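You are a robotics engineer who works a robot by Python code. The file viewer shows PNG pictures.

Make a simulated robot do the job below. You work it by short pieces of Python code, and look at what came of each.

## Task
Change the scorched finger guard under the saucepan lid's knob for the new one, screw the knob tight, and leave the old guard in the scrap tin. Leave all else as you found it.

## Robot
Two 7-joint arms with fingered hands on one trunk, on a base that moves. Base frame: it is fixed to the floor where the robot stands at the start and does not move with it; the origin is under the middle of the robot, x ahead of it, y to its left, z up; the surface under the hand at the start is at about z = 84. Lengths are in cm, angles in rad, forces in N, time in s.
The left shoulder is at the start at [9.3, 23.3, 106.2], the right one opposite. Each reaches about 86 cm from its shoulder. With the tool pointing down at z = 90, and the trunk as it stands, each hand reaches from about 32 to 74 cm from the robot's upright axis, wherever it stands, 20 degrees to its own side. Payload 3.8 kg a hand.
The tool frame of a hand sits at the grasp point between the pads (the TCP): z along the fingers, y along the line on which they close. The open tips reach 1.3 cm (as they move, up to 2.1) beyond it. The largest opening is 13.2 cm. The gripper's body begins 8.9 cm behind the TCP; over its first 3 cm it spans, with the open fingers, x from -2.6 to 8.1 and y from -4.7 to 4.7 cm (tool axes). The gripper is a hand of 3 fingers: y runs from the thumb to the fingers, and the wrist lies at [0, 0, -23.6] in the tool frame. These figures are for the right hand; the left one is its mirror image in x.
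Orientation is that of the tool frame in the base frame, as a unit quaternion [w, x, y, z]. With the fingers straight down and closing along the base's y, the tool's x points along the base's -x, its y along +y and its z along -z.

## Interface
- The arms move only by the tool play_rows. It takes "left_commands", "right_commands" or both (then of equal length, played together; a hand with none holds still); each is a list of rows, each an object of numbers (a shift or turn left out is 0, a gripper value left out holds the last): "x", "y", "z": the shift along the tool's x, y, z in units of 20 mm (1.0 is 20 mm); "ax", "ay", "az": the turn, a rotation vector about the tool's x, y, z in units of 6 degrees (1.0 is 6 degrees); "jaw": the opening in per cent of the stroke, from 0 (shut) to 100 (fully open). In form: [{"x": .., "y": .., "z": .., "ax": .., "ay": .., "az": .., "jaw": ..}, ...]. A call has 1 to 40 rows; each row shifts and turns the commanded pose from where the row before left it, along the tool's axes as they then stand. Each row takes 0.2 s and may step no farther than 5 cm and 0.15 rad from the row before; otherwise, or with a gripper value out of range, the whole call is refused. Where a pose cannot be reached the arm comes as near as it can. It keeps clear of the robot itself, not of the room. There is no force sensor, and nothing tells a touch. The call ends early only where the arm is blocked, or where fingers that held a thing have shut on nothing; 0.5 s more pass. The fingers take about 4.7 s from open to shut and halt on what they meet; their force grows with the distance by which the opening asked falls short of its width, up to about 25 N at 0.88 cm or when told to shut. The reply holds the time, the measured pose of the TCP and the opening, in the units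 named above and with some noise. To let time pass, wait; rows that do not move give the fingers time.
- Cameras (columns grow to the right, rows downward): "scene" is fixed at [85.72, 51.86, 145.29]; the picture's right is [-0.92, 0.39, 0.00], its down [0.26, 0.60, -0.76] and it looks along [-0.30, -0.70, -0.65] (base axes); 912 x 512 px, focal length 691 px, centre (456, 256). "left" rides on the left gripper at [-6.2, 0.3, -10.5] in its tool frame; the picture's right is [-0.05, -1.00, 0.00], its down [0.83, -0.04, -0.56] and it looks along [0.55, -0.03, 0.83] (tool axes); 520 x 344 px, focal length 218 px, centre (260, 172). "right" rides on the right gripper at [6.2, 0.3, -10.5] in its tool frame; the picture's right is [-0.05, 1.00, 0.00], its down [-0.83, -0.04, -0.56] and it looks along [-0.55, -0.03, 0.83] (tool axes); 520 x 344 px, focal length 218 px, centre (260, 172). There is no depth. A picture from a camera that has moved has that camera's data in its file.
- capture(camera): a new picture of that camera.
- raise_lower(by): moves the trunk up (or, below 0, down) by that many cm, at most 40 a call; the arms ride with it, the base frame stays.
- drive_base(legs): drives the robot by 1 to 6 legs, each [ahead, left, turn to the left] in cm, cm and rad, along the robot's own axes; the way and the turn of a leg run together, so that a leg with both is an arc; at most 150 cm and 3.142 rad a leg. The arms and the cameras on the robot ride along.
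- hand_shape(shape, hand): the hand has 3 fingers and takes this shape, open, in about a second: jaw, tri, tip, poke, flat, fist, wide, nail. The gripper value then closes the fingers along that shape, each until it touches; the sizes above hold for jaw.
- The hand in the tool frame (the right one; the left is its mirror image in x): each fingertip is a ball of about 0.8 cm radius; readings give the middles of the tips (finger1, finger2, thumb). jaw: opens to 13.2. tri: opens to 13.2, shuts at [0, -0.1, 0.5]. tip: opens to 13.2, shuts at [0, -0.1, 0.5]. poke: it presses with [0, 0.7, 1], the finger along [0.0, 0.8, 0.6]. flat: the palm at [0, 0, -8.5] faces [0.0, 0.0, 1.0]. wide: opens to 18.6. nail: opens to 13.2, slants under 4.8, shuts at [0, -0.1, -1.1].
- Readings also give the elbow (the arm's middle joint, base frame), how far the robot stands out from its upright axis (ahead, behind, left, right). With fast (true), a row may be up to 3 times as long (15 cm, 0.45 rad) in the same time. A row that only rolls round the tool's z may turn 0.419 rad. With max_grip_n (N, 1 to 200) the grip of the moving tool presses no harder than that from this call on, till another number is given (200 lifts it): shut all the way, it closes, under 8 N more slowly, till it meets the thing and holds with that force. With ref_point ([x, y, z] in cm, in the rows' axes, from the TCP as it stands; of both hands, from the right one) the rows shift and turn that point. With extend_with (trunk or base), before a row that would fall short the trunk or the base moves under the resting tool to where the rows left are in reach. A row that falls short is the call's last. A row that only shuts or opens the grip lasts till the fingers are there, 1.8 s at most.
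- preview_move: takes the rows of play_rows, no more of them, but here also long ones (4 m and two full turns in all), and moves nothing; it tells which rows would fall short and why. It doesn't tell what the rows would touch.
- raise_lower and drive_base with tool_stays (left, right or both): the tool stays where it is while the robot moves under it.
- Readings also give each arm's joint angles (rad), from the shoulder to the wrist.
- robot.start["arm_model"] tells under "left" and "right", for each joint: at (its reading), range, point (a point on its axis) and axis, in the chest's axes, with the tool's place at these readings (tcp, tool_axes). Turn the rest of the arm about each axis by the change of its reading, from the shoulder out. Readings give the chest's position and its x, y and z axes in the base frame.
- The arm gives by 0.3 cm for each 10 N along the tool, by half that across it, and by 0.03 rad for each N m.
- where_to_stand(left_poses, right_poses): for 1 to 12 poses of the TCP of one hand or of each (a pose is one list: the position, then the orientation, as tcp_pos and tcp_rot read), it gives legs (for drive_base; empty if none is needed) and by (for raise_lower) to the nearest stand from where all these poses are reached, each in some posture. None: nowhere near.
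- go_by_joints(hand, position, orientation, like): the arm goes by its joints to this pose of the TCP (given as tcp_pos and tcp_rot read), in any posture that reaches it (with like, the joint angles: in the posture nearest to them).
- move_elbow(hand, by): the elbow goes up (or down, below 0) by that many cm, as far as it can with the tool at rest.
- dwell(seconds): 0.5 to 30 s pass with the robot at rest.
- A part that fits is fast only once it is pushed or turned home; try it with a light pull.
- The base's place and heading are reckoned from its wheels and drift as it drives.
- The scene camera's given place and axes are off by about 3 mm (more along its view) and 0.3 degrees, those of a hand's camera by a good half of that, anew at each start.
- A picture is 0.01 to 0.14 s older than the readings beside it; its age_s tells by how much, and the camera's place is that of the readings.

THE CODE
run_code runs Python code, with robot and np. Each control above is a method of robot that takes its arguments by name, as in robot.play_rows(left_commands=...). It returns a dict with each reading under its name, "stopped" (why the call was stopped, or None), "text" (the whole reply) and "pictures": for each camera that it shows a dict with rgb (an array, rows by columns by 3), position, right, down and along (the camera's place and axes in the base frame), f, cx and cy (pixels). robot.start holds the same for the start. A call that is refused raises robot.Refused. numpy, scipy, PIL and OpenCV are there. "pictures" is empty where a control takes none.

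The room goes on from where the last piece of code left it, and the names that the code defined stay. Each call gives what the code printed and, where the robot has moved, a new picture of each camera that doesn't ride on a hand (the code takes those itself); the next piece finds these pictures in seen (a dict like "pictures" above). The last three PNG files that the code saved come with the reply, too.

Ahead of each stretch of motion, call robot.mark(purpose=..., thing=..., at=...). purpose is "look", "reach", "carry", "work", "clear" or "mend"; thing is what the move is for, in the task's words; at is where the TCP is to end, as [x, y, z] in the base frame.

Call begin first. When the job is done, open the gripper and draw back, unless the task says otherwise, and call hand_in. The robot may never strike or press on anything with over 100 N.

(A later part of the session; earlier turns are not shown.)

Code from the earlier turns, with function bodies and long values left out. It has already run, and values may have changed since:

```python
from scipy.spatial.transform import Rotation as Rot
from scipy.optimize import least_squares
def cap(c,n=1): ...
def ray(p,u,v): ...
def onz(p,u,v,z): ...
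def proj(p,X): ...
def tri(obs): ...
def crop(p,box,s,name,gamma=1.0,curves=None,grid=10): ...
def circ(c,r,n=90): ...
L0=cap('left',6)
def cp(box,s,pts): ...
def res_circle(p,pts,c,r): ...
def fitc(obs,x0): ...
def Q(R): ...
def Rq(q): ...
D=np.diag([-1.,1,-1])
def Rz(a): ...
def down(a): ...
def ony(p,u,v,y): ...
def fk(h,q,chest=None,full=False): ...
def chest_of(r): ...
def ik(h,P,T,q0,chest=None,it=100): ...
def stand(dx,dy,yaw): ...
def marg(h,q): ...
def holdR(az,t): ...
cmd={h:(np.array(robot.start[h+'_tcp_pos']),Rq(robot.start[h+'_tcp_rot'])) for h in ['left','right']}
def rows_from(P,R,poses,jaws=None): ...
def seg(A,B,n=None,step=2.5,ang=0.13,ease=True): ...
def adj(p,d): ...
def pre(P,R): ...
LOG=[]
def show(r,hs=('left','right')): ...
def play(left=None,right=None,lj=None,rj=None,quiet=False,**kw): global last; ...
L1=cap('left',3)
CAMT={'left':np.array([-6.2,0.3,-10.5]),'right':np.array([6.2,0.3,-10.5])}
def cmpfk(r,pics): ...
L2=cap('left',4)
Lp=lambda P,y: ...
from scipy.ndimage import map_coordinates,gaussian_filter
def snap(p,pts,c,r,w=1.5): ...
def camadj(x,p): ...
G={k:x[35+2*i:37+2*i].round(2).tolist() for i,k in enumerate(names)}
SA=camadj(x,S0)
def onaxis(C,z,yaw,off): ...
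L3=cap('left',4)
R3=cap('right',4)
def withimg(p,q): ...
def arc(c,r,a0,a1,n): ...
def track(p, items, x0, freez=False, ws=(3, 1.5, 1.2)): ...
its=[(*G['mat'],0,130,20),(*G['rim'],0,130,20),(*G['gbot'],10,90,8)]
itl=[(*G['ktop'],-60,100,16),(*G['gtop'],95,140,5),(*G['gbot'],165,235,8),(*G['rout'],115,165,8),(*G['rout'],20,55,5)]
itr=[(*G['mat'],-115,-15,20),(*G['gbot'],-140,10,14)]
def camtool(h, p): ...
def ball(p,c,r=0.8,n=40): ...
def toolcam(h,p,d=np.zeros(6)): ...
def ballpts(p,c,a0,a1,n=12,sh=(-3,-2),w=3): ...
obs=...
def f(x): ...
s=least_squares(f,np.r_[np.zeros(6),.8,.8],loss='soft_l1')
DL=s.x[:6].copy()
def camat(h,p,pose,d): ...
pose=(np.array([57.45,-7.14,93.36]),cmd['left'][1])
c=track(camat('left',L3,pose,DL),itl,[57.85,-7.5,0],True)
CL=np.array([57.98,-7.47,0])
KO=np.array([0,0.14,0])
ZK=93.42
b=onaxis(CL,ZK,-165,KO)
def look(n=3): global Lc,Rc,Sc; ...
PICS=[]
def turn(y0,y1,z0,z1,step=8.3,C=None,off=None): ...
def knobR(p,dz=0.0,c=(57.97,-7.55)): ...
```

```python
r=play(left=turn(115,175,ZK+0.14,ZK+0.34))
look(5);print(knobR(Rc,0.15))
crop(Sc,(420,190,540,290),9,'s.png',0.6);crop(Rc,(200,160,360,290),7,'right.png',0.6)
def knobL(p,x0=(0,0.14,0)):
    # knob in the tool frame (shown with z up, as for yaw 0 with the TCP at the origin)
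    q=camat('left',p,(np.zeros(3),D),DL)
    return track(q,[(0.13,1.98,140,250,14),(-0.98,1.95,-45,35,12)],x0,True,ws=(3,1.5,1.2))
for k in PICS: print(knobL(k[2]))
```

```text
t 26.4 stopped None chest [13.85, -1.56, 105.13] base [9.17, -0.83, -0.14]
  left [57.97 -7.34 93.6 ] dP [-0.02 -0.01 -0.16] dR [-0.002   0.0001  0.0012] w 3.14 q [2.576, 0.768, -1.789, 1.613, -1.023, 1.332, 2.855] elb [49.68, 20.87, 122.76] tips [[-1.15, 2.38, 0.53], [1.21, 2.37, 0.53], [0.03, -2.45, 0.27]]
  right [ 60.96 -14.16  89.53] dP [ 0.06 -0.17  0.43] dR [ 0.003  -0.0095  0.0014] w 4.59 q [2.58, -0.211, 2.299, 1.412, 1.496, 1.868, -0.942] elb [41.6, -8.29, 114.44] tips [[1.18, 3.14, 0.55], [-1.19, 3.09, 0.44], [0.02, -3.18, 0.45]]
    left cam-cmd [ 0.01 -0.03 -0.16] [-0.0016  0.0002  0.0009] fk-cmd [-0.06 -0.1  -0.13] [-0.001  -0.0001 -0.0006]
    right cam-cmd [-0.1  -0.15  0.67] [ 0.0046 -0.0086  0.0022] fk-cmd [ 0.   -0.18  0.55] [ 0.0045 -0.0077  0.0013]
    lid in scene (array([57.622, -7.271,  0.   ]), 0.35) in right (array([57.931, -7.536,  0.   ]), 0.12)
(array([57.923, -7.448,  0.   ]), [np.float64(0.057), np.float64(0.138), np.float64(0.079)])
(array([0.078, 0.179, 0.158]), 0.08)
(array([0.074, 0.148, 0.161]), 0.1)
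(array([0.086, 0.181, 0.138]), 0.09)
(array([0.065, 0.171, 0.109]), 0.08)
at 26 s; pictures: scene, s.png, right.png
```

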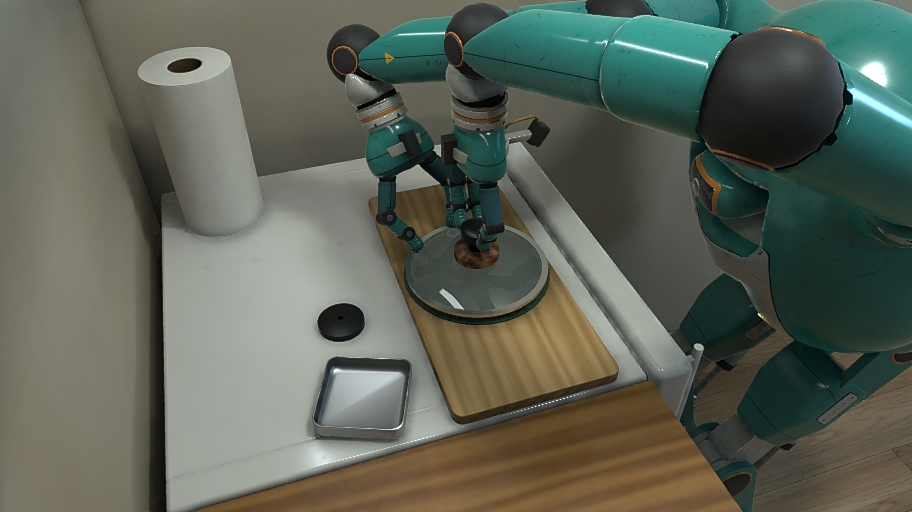

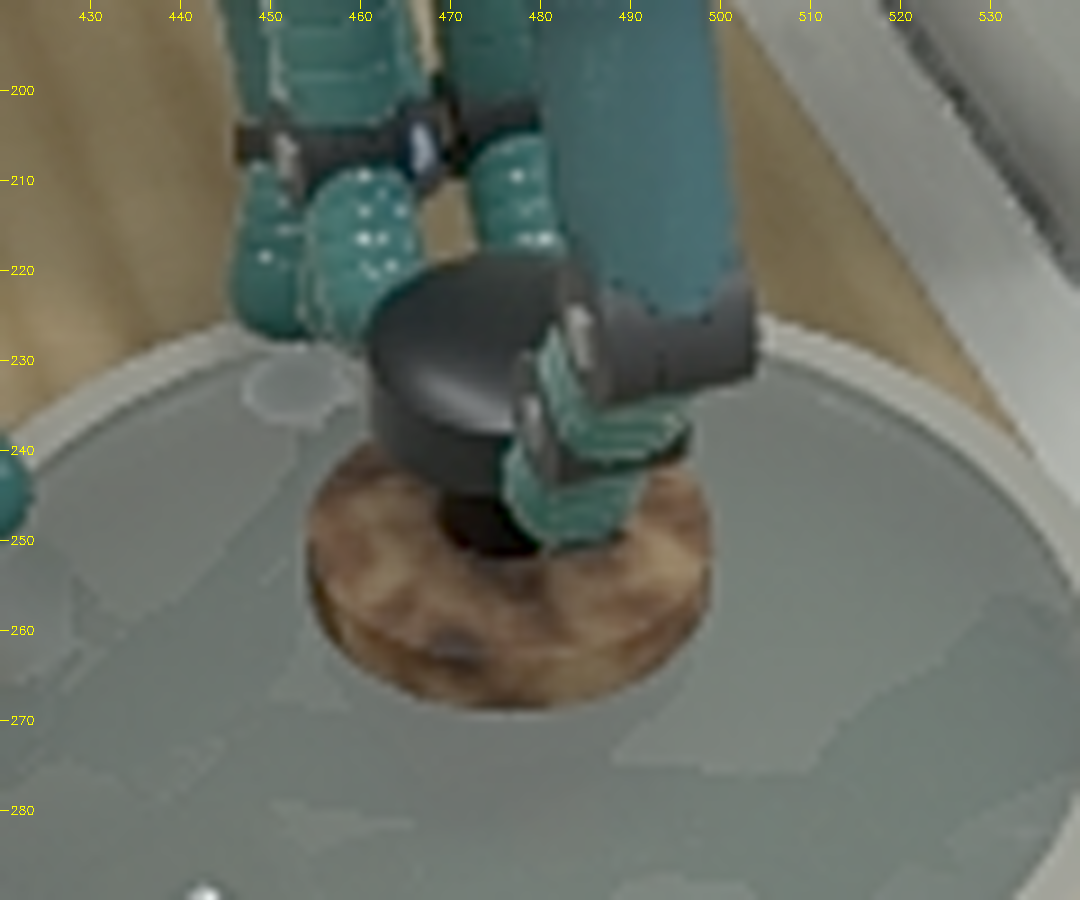

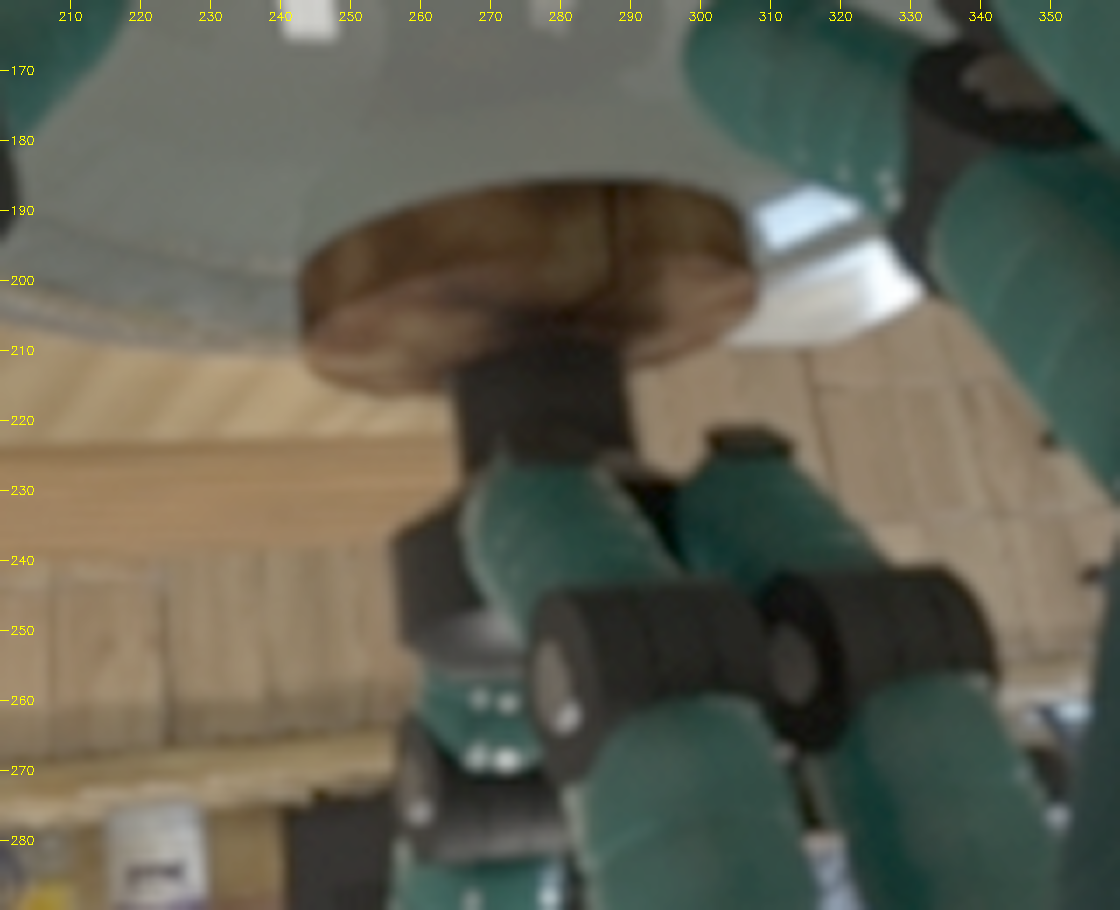

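```python
def rollonly(P,y0,y1,step=23):
    n=int(np.ceil(abs(y1-y0)/step));return [(np.array(P,float),down(y0+(y1-y0)*t)) for t in np.arange(1,n+1)/n]
def regrip(y0,y1,z,g):
    a=onaxis(CL,z,y0,KO);b=onaxis(CL,z,y1,KO)
    ps=[a,a]+rollonly(a[0],y0,y1)+[b,b]
    js=[None,42]+[42]*(len(ps)-4)+[42,0]
    return play(left=ps,lj=js,max_grip_n=g)
ZK=93.50
r=regrip(175,-165,ZK,16)
look();print(knobL(Lc))
r=play(left=turn(-165,115,ZK,ZK+0.1),quiet=True);look();print(knobR(Rc,0.15))
if not r['stopped']:
    r=play(left=turn(115,175,ZK+0.1,ZK+0.35));look(5);print(knobR(Rc,0.25),knobL(Lc))
crop(Sc,(420,190,540,290),9,'s.png',0.6);crop(Rc,(200,160,360,290),7,'right.png',0.6)
```

```text
t 32.8 stopped None chest [13.81, -1.55, 105.16] base [9.17, -0.83, -0.14]
  left [57.92 -7.29 93.41] dP [-0.02  0.04 -0.09] dR [-0.0015 -0.0042 -0.0009] w 3.24 q [2.168, 0.738, -1.199, 1.613, -1.391, 1.721, -2.932] elb [53.15, 22.01, 111.91] tips [[-1.15, 2.38, 0.53], [1.21, 2.37, 0.53], [-0.05, -2.53, 0.39]]
  right [ 60.92 -14.16  89.52] dP [ 0.02 -0.17  0.42] dR [ 0.003  -0.0095  0.0014] w 4.61 q [2.578, -0.211, 2.299, 1.412, 1.496, 1.868, -0.942] elb [41.6, -8.29, 114.44] tips [[1.21, 3.04, 0.54], [-1.19, 3.09, 0.44], [0.02, -3.18, 0.45]]
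    left cam-cmd [ 0.07 -0.01 -0.04] [ 0.0005 -0.0028 -0.0031] fk-cmd [ 0.04 -0.09  0.07] [-0.0023 -0.0043 -0.0027]
    right cam-cmd [-0.14 -0.15  0.66] [ 0.0041 -0.0086  0.0015] fk-cmd [-0.05 -0.19  0.52] [ 0.0044 -0.0065  0.0009]
    lid in scene (array([57.641, -7.216,  0.   ]), 0.17) in right (array([57.943, -7.535,  0.   ]), 0.1)
(array([0.135, 0.124, 0.175]), 0.08)
    left cam-cmd [-0.04  0.12 -0.11] [0.0002 0.0015 0.0083] fk-cmd [-0.   -0.07 -0.03] [0.0007 0.0014 0.0094]
    right cam-cmd [-0.14 -0.15  0.66] [ 0.0023 -0.006   0.0013] fk-cmd [-0.01 -0.19  0.58] [ 0.0016 -0.0071  0.0025]
    lid in scene (array([57.644, -7.215,  0.   ]), 0.14) in right (array([57.954, -7.526,  0.   ]), 0.1)
(array([58.011, -7.544,  0.   ]), [np.float64(0.087), np.float64(0.19), np.float64(0.156)])
t 42.0 stopped None chest [13.83, -1.55, 105.16] base [9.17, -0.83, -0.14]
  left [58.   -7.25 93.67] dP [ 0.01  0.08 -0.18] dR [0.     0.     0.0052] w 3.12 q [2.564, 0.77, -1.773, 1.609, -1.033, 1.344, 2.862] elb [49.58, 20.88, 122.78] tips [[-1.22, 2.25, 0.45], [1.21, 2.37, 0.53], [0.03, -2.51, 0.4]]
  right [ 60.92 -14.18  89.54] dP [ 0.02 -0.19  0.44] dR [ 0.0007 -0.0029  0.0033] w 4.59 q [2.578, -0.211, 2.297, 1.407, 1.492, 1.869, -0.939] elb [41.6, -8.29, 114.44] tips [[1.21, 3.04, 0.54], [-1.19, 3.09, 0.44], [0.02, -3.18, 0.45]]
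    left cam-cmd [ 0.03 -0.07 -0.24] [-0.0003  0.0007  0.0056] fk-cmd [ 0.02 -0.07 -0.15] [-0.0006  0.0004  0.0041]
    right cam-cmd [-0.14 -0.2   0.53] [ 0.0008 -0.0006  0.0023] fk-cmd [-0.01 -0.21  0.58] [-0.0005 -0.0046  0.0034]
    lid in scene (array([57.637, -7.225,  0.   ]), 0.1) in right (array([57.979, -7.526,  0.   ]), 0.12)
(array([58.035, -7.547,  0.   ]), [np.float64(0.11), np.float64(0.199), np.float64(0.055)]) (array([0.14 , 0.115, 0.148]), 0.12)
at 42 s; pictures: scene, s.png, right.png
```

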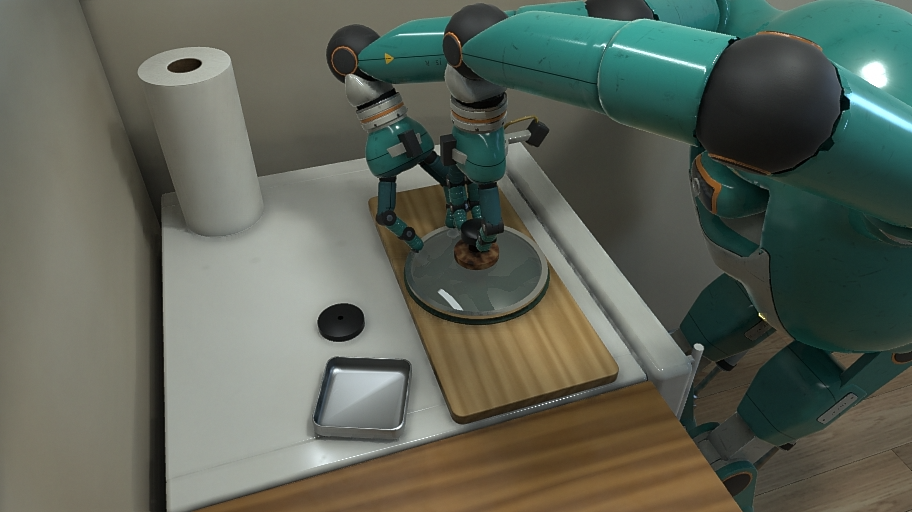

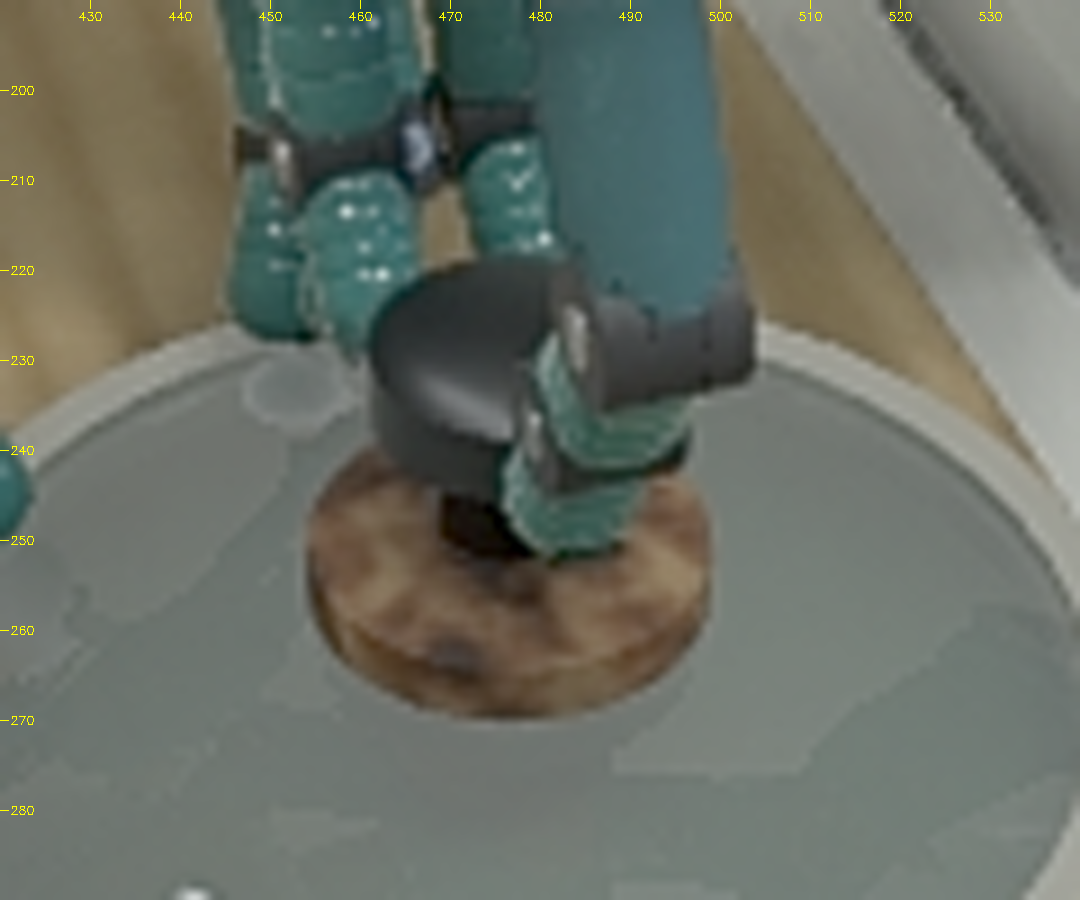

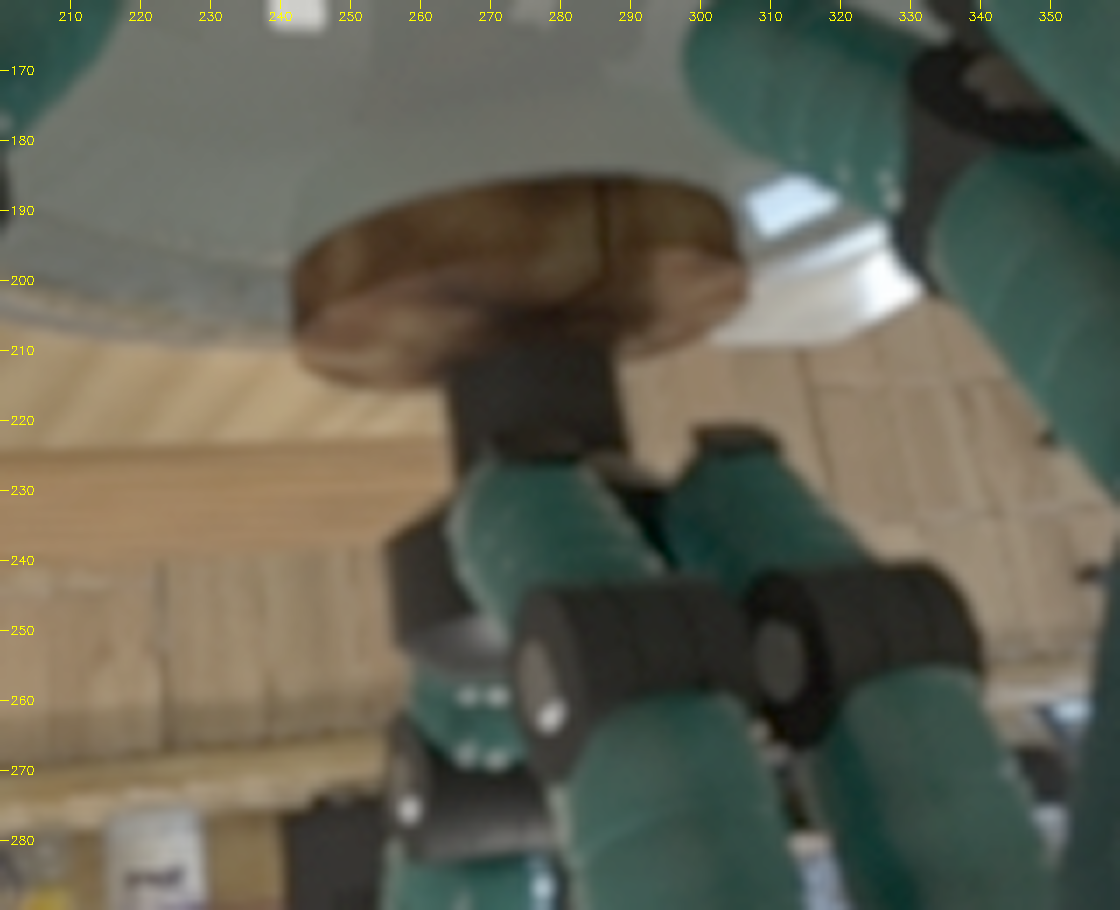

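```python
def unscrew():
    global ZK
    ZK+=0.09
    r=regrip(175,-165,ZK,16)
    if r['stopped']: return
    r=play(left=turn(-165,124,ZK,ZK+0.12,8.51)+turn(124,175,ZK+0.12,ZK+0.38,8.51));look(5);print(knobR(Rc,0.35),knobL(Lc))
    crop(Sc,(420,190,540,290),9,'s.png',0.6);crop(Rc,(200,160,360,290),7,'right.png',0.6)
unscrew()
```

```text
t 48.3 stopped None chest [13.86, -1.35, 105.15] base [9.17, -0.83, -0.14]
  left [58.   -7.28 93.39] dP [ 0.06  0.05 -0.2 ] dR [ 0.0005 -0.004   0.003 ] w 3.3 q [2.173, 0.738, -1.204, 1.611, -1.386, 1.721, -2.927] elb [53.39, 21.9, 111.91] tips [[-1.13, 2.45, 0.5], [1.21, 2.37, 0.53], [0.03, -2.51, 0.4]]
  right [ 60.92 -14.16  89.5 ] dP [ 0.02 -0.17  0.4 ] dR [ 0.0023 -0.0041  0.0028] w 4.74 q [2.58, -0.211, 2.297, 1.408, 1.492, 1.869, -0.941] elb [41.6, -8.29, 114.44] tips [[1.21, 3.18, 0.47], [-1.19, 3.09, 0.44], [0.02, -3.18, 0.45]]
t 56.8 stopped None chest [13.87, -1.37, 105.19] base [9.17, -0.83, -0.14]
  left [57.98 -7.28 93.74] dP [-0.01  0.05 -0.23] dR [ 0.0018 -0.0041 -0.0008] w 3.23 q [2.564, 0.771, -1.77, 1.613, -1.038, 1.346, 2.864] elb [49.67, 20.98, 122.52] tips [[-1.13, 2.45, 0.5], [1.21, 2.45, 0.49], [0.03, -2.51, 0.4]]
  right [ 60.91 -14.17  89.51] dP [ 0.01 -0.18  0.41] dR [ 0.0038 -0.0053  0.0024] w 4.74 q [2.578, -0.211, 2.297, 1.408, 1.492, 1.871, -0.941] elb [41.6, -8.29, 114.44] tips [[1.18, 3.33, 0.49], [-1.19, 3.09, 0.44], [0.02, -3.18, 0.45]]
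    left cam-cmd [ 0.24  0.01 -0.29] [-0.0015 -0.0029 -0.0009] fk-cmd [ 0.01  0.14 -0.24] [ 0.0012 -0.0025  0.001 ]
    right cam-cmd [-0.15 -0.18  0.5 ] [ 0.002  -0.0015  0.0026] fk-cmd [-0.03 -0.02  0.59] [ 0.0015 -0.0031  0.0046]
    lid in scene (array([57.639, -7.224,  0.   ]), 0.1) in right (array([57.973, -7.515,  0.   ]), 0.06)
(array([58.027, -7.511,  0.   ]), [np.float64(0.224), np.float64(0.307), np.float64(-0.097)]) (array([0.118, 0.132, 0.215]), 0.09)
at 57 s; pictures: scene, s.png, right.png
```

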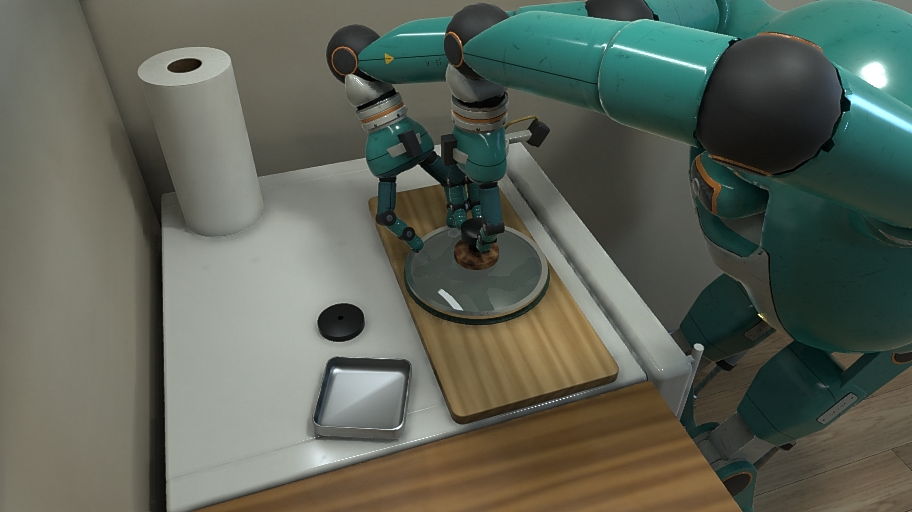

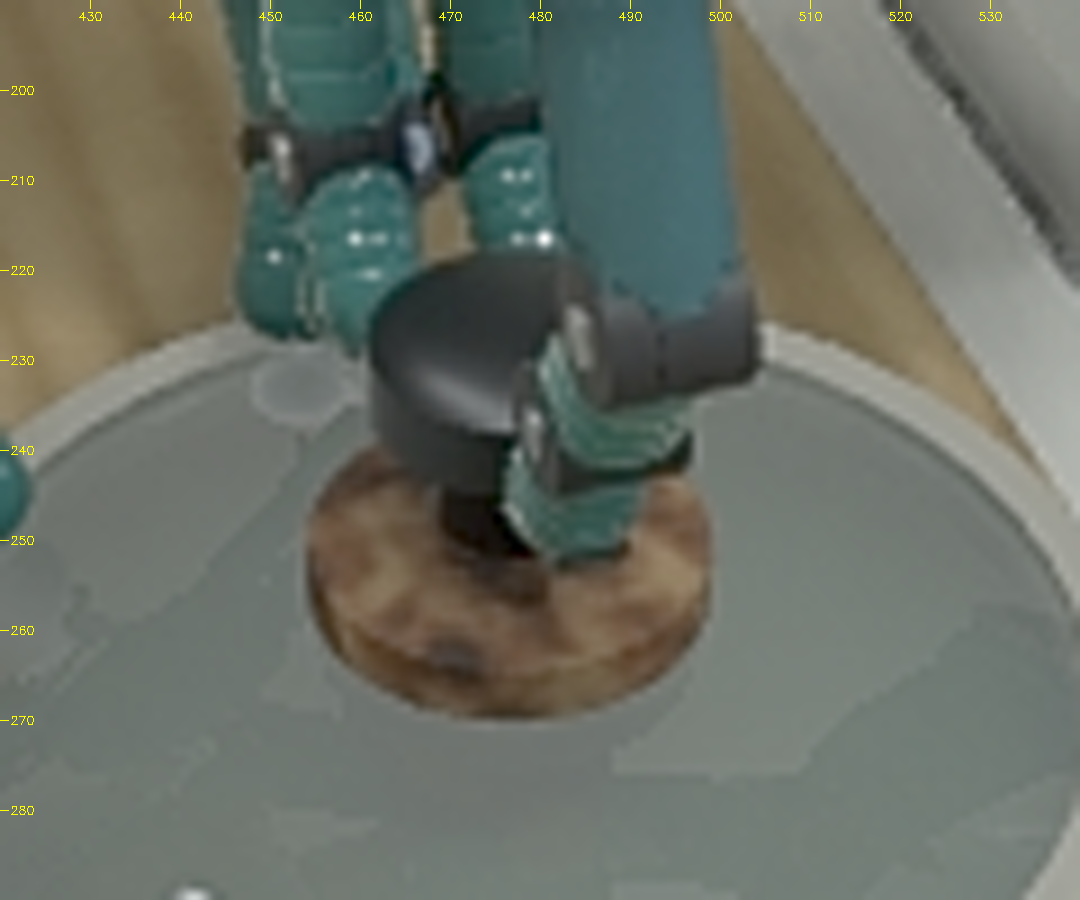

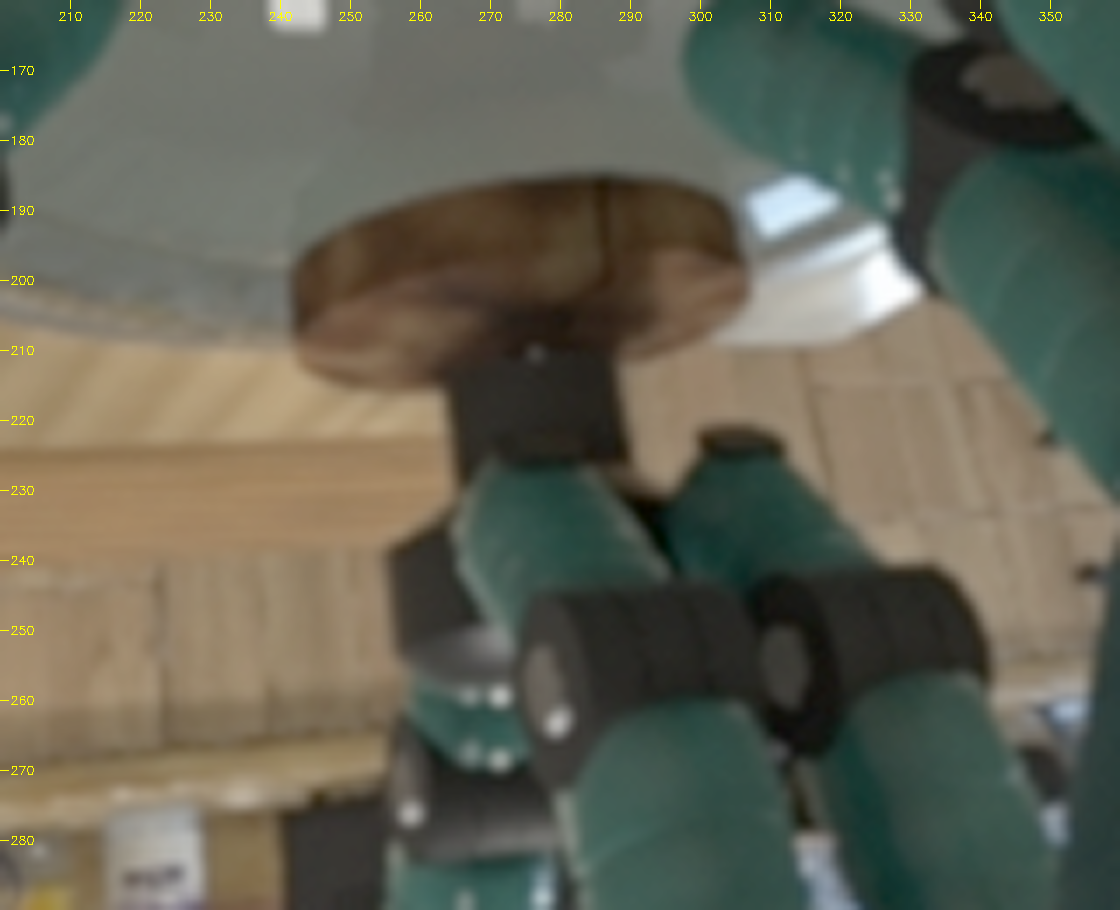

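```python
unscrew()
```

```text
t 63.0 stopped None chest [13.86, -1.36, 105.16] base [9.17, -0.83, -0.14]
  left [57.91 -7.37 93.4 ] dP [-0.03 -0.04 -0.28] dR [-0.0034 -0.0045  0.0011] w 3.2 q [2.169, 0.74, -1.203, 1.618, -1.389, 1.716, -2.925] elb [53.65, 22.2, 112.04] tips [[-1.2, 2.36, 0.47], [1.22, 2.31, 0.53], [0.03, -2.51, 0.4]]
  right [ 60.92 -14.16  89.52] dP [ 0.02 -0.17  0.42] dR [-0.0004 -0.0045  0.0031] w 4.64 q [2.58, -0.211, 2.297, 1.407, 1.491, 1.871, -0.939] elb [41.6, -8.29, 114.44] tips [[1.28, 3.03, 0.54], [-1.19, 3.09, 0.44], [0.02, -3.18, 0.45]]
t 71.4 stopped None chest [13.88, -1.37, 105.2] base [9.17, -0.83, -0.14]
  left [57.95 -7.26 93.53] dP [-0.04  0.07 -0.53] dR [-0.0022 -0.0039  0.0032] w 3.16 q [2.553, 0.773, -1.756, 1.614, -1.049, 1.349, 2.873] elb [50.11, 21.07, 122.04] tips [[-1.2, 2.36, 0.47], [1.22, 2.31, 0.53], [0.03, -2.51, 0.4]]
  right [ 60.92 -14.16  89.51] dP [ 0.02 -0.17  0.41] dR [ 0.0027 -0.0044  0.0044] w 4.72 q [2.58, -0.211, 2.299, 1.41, 1.494, 1.869, -0.941] elb [41.6, -8.29, 114.44] tips [[1.19, 3.21, 0.54], [-1.19, 3.09, 0.44], [0.02, -3.18, 0.45]]
    left cam-cmd [-0.03 -0.03 -0.55] [-0.0015 -0.0028  0.0044] fk-cmd [ 0.05  0.05 -0.38] [-0.0033 -0.0036  0.0042]
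    right cam-cmd [-0.13 -0.17  0.51] [ 0.0024 -0.0022  0.0013] fk-cmd [0.02 0.03 0.63] [ 0.0034 -0.0059  0.0029]
    lid in scene (array([57.646, -7.236,  0.   ]), 0.15) in right (array([57.938, -7.524,  0.   ]), 0.11)
(array([57.991, -7.48 ,  0.   ]), [np.float64(0.242), np.float64(0.383), np.float64(0.387)]) (array([0.079, 0.098, 0.402]), 0.09)
at 71 s; pictures: scene, s.png, right.png
```

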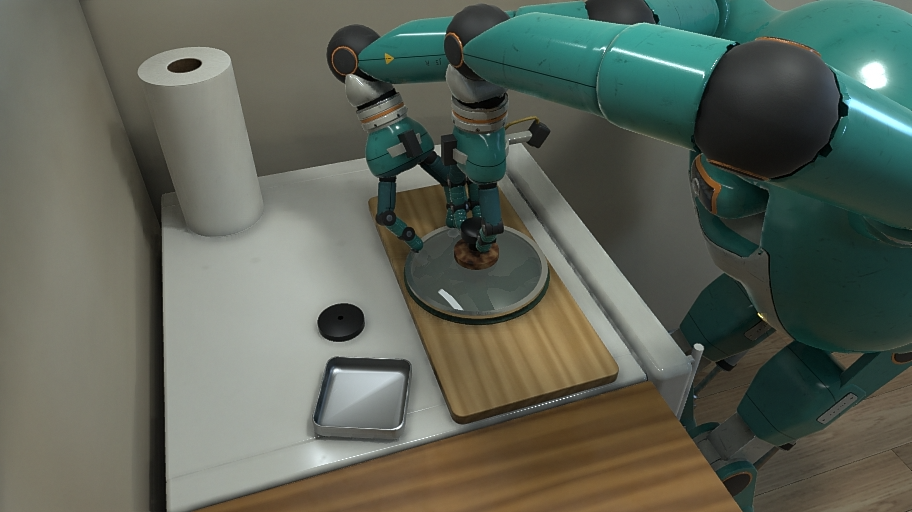

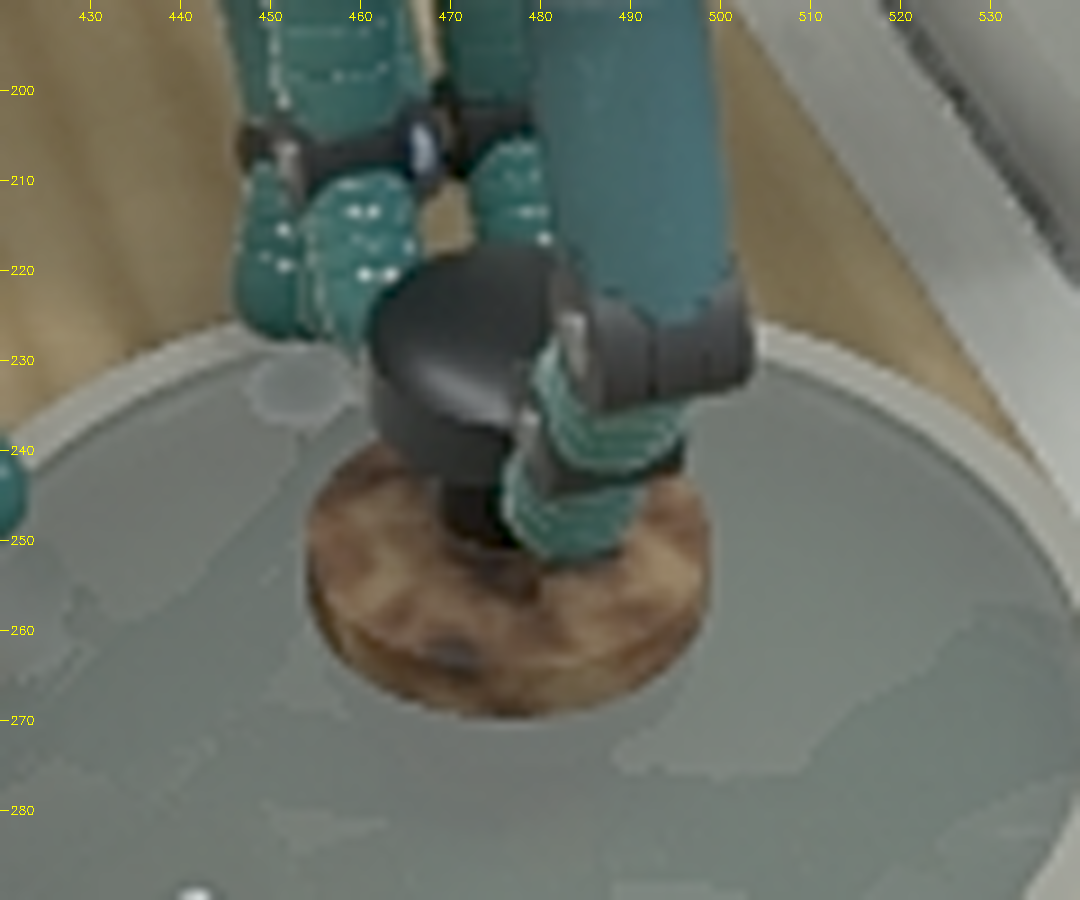

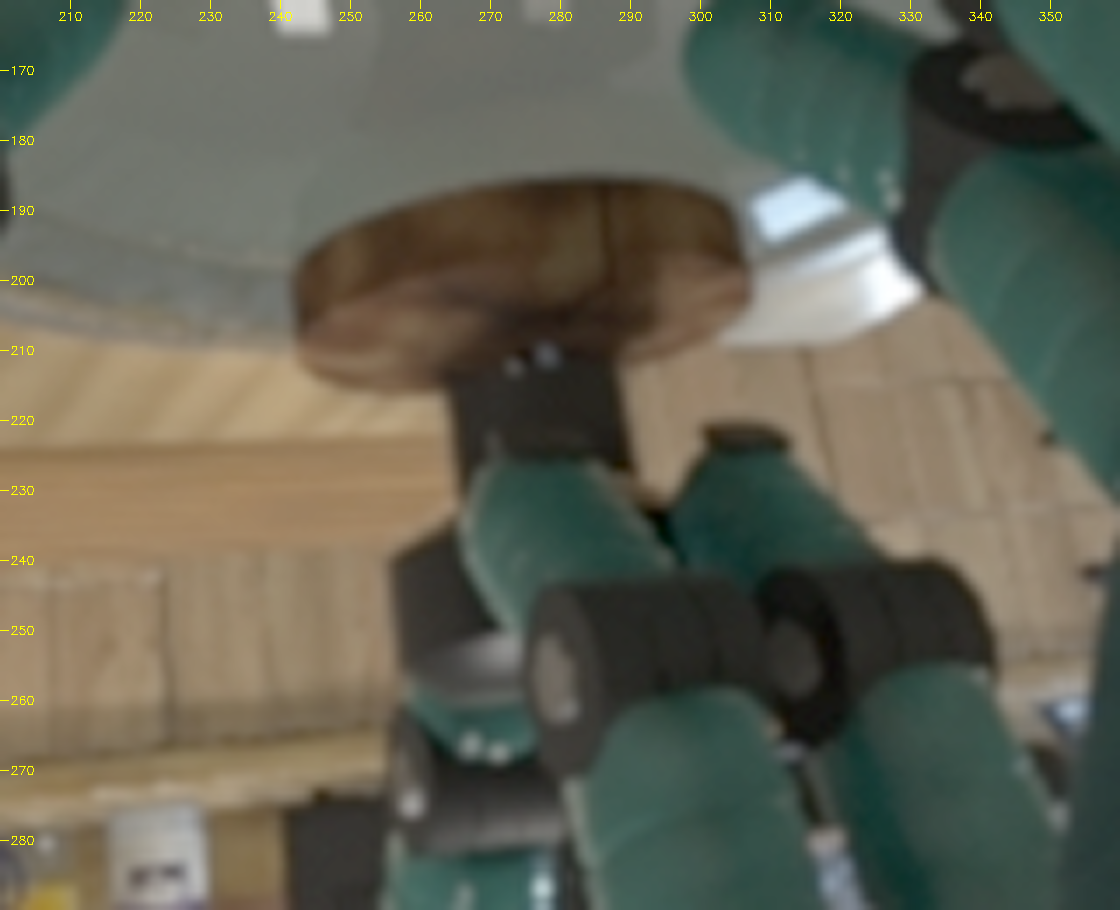

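```python
cmd['left']=(np.array([cmd['left'][0][0],cmd['left'][0][1],93.62]),cmd['left'][1])
r=play(left=[onaxis(CL,93.82,175,KO),onaxis(CL,94.02,175,KO)]);look(5);print(knobR(Rc,0.5),knobL(Lc,(0.1,.1,.35)))
crop(Sc,(400,190,560,335),7,'s.png',0.6);crop(Rc,(200,160,360,290),7,'right.png',0.6)
```

```text
t 72.1 stopped None chest [13.89, -1.38, 105.2] base [9.17, -0.83, -0.14]
  left [58.01 -7.2  93.73] dP [ 0.02  0.13 -0.29] dR [-0.0022 -0.0039  0.0012] w 3.06 q [2.555, 0.775, -1.754, 1.611, -1.047, 1.354, 2.868] elb [49.71, 21.3, 122.09] tips [[-1.19, 2.43, 0.54], [1.22, 2.31, 0.53], [-0.05, -2.43, 0.39]]
  right [ 60.91 -14.13  89.52] dP [ 0.01 -0.14  0.42] dR [ 0.0024 -0.0017  0.0051] w 4.73 q [2.58, -0.211, 2.299, 1.408, 1.492, 1.871, -0.939] elb [41.6, -8.29, 114.44] tips [[1.19, 3.21, 0.54], [-1.19, 3.09, 0.44], [0.02, -3.18, 0.45]]
    left cam-cmd [ 0.08  0.03 -0.35] [-0.0015 -0.0014  0.001 ] fk-cmd [ 0.13  0.09 -0.12] [-0.0033 -0.0038  0.0024]
    right cam-cmd [-0.11 -0.11  0.61] [ 0.0014 -0.0022  0.003 ] fk-cmd [-0.01  0.04  0.65] [ 0.0027 -0.0029  0.0039]
    lid in scene (array([57.65 , -7.284,  0.   ]), 0.5) in right (array([57.971, -7.559,  0.   ]), 0.1)
(array([57.99 , -7.277,  0.   ]), [np.float64(0.002), np.float64(0.464), np.float64(0.478)]) (array([0.055, 0.162, 0.338]), 0.07)
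at 72 s; pictures: scene, s.png, right.png
```

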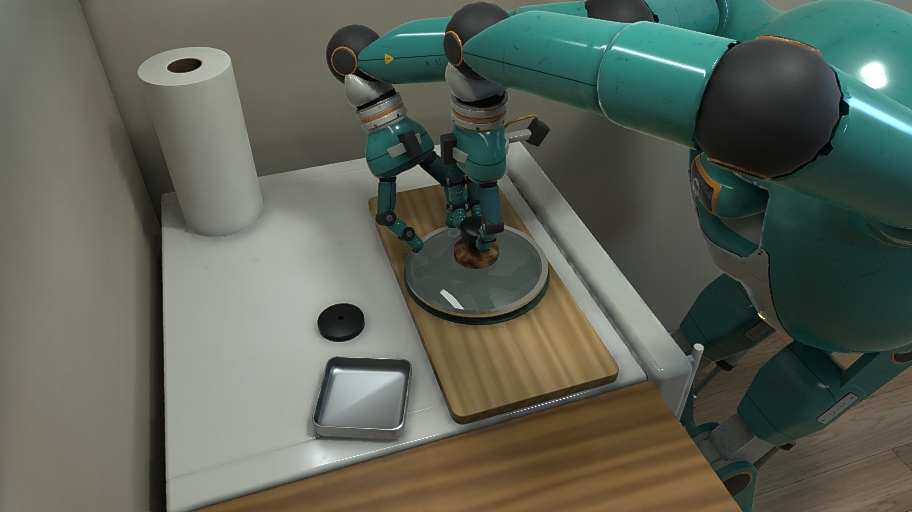

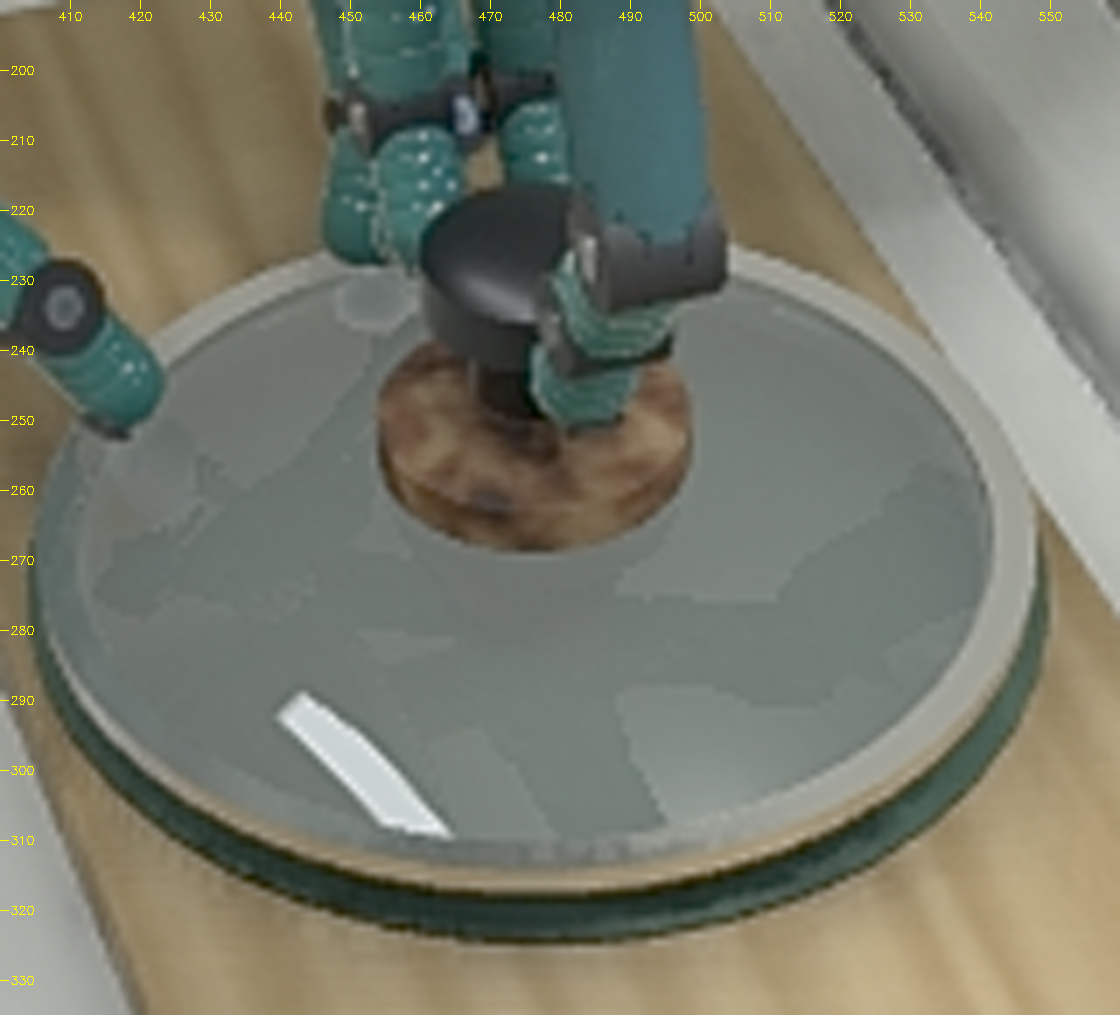

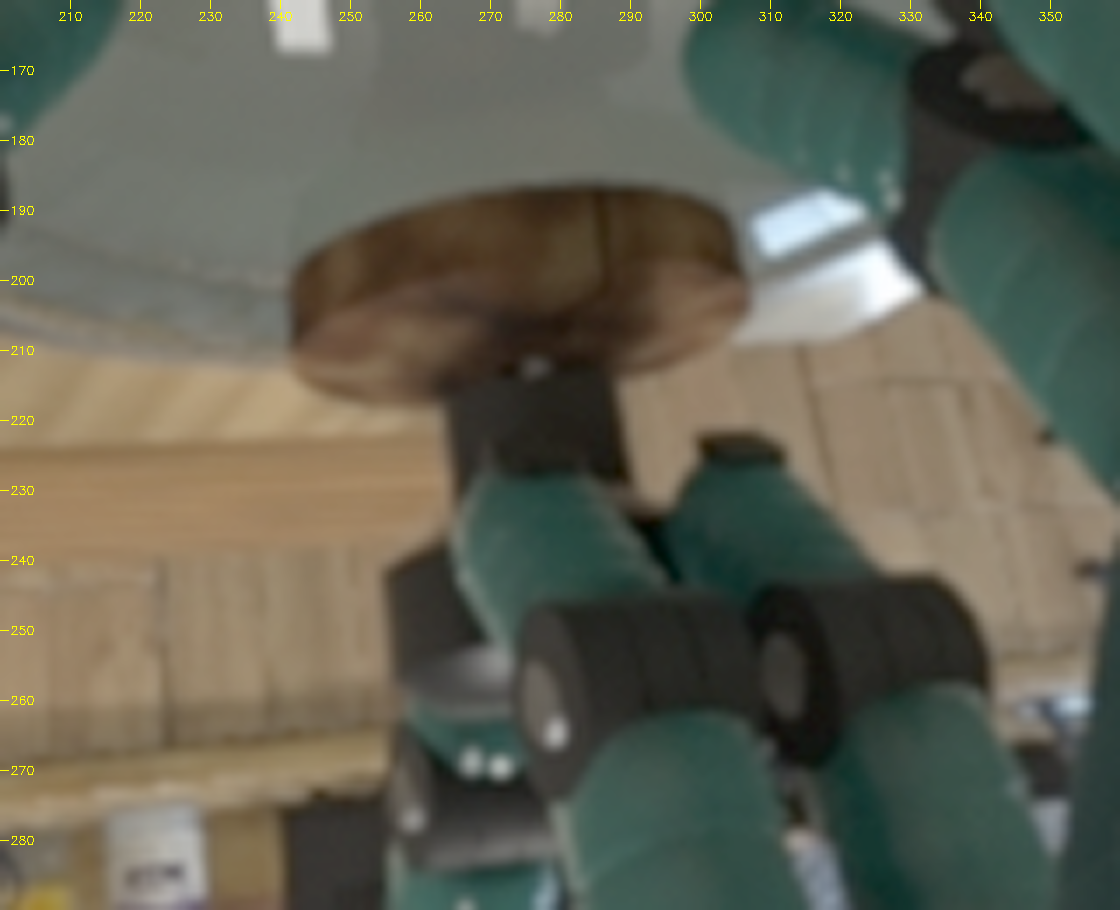

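```python
def rows_from(P,R,poses,jaws=None):
    rows=[];P=np.array(P,float)
    for i,(P1,R1) in enumerate(poses):
        d=np.round(R.T@(np.array(P1)-P)/2,2);w=np.round(np.degrees(Rot.from_matrix(R.T@R1).as_rotvec())/6,2)
        if i and np.allclose(P1,poses[i-1][0]): d*=0
        if i and np.allclose(R1[:,2],poses[i-1][1][:,2]): w[:2]=0
        r=dict(x=float(d[0]),y=float(d[1]),z=float(d[2]),ax=float(w[0]),ay=float(w[1]),az=float(w[2]))
        if jaws is not None and jaws[i] is not None: r['jaw']=float(jaws[i])
        rows.append(r);P=P+R@d*2;R=R@Rot.from_rotvec(np.radians(w*6)).as_matrix()
    rows_from.end=(P,R)
    return rows
def play(left=None,right=None,lj=None,rj=None,quiet=False,**kw):
    global last
    n=max(len(left or []),len(right or []));a={};ends={}
    for h,ps,j in (('left',left,lj),('right',right,rj)):
        if ps is None: continue
        ps=list(ps)+[ps[-1]]*(n-len(ps))
        js=j if isinstance(j,(list,np.ndarray)) else [j]*n
        a[h+'_commands']=rows_from(*cmd[h],ps,js);ends[h]=rows_from.end
    r=robot.play_rows(**a,**kw);cmd.update(ends)
    last=r;LOG.append((dict(cmd),{k:v for k,v in r.items() if k!='pictures'}))
    if r['stopped']: print(r['text'])
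    if not quiet: show(r,list(ends))
    return r
def meas(h='left'):
    p=cap(h);Pc,Tc=camtool(h,p);Pf,Tf=fk(h,last[h+'_joint angles'],chest_of(last))
    return (Pc+Pf+np.array(last[h+'_tcp_pos']))/3,Rot.from_matrix([Tc,Tf,Rq(last[h+'_tcp_rot'])]).mean().as_matrix()
NT=4
def unscrew(back,lift=0.3):
    global ZK,NT
    ZK=93.38+NT*0.0944
    a=(cmd['left'][0]-[0,0,back],cmd['left'][1])
    ps=[a,a]+rollonly(a[0],175,-165)
    r=play(left=ps,lj=[None]+[42]*(len(ps)-1),quiet=True)
    if r['stopped']: return
    P,T=meas();print('free offset',(P-cmd['left'][0]).round(2))
    cmd['left']=(cmd['left'][0]+(P-cmd['left'][0])*[.5,.5,1],cmd['left'][1])
    b=onaxis(CL,ZK,-165,KO)
    r=play(left=[b,b],lj=[42,0],quiet=True);print('in grip',knobL(cap('left',3)))
    r=play(left=turn(-165,124,ZK,ZK+0.1,8.51)+turn(124,175,ZK+0.1,ZK+0.1+lift,8.51));NT+=1
    look(5);print(knobR(Rc,NT*.094),knobL(Lc))
    crop(Sc,(400,190,560,335),6,'s.png',0.6);crop(Rc,(200,160,360,290),6,'right.png',0.6)
unscrew(0.4)
```

```text
free offset [ 0.  -0.   0.1]
in grip (array([0.047, 0.073, 0.294]), 0.09)
t 87.2 stopped None chest [13.7, -1.34, 105.13] base [9.17, -0.83, -0.14]
  left [57.86 -7.37 93.89] dP [-0.14 -0.04 -0.27] dR [ 0.0021  0.0019 -0.0008] w 3.1 q [2.559, 0.768, -1.754, 1.602, -1.038, 1.363, 2.864] elb [49.9, 21.08, 122.31] tips [[-1.1, 2.33, 0.52], [1.15, 2.45, 0.53], [-0.05, -2.42, 0.35]]
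    left cam-cmd [ 0.14 -0.09 -0.22] [ 0.0038 -0.0006 -0.0005] fk-cmd [-0.19  0.02 -0.14] [0.0018 0.001  0.0008]
    right cam-cmd [-0.17 -0.22  0.52] [-0.0012 -0.0031  0.0018] fk-cmd [-0.19  0.02  0.54] [ 0.0009 -0.0026  0.0038]
    lid in scene (array([57.636, -7.282,  0.   ]), 0.52) in right (array([57.957, -7.537,  0.   ]), 0.13)
(array([57.967, -7.323,  0.   ]), [np.float64(0.474), np.float64(0.56), np.float64(0.445)]) (array([0.022, 0.137, 0.225]), 0.11)
at 87 s; pictures: scene, s.png, right.png
```

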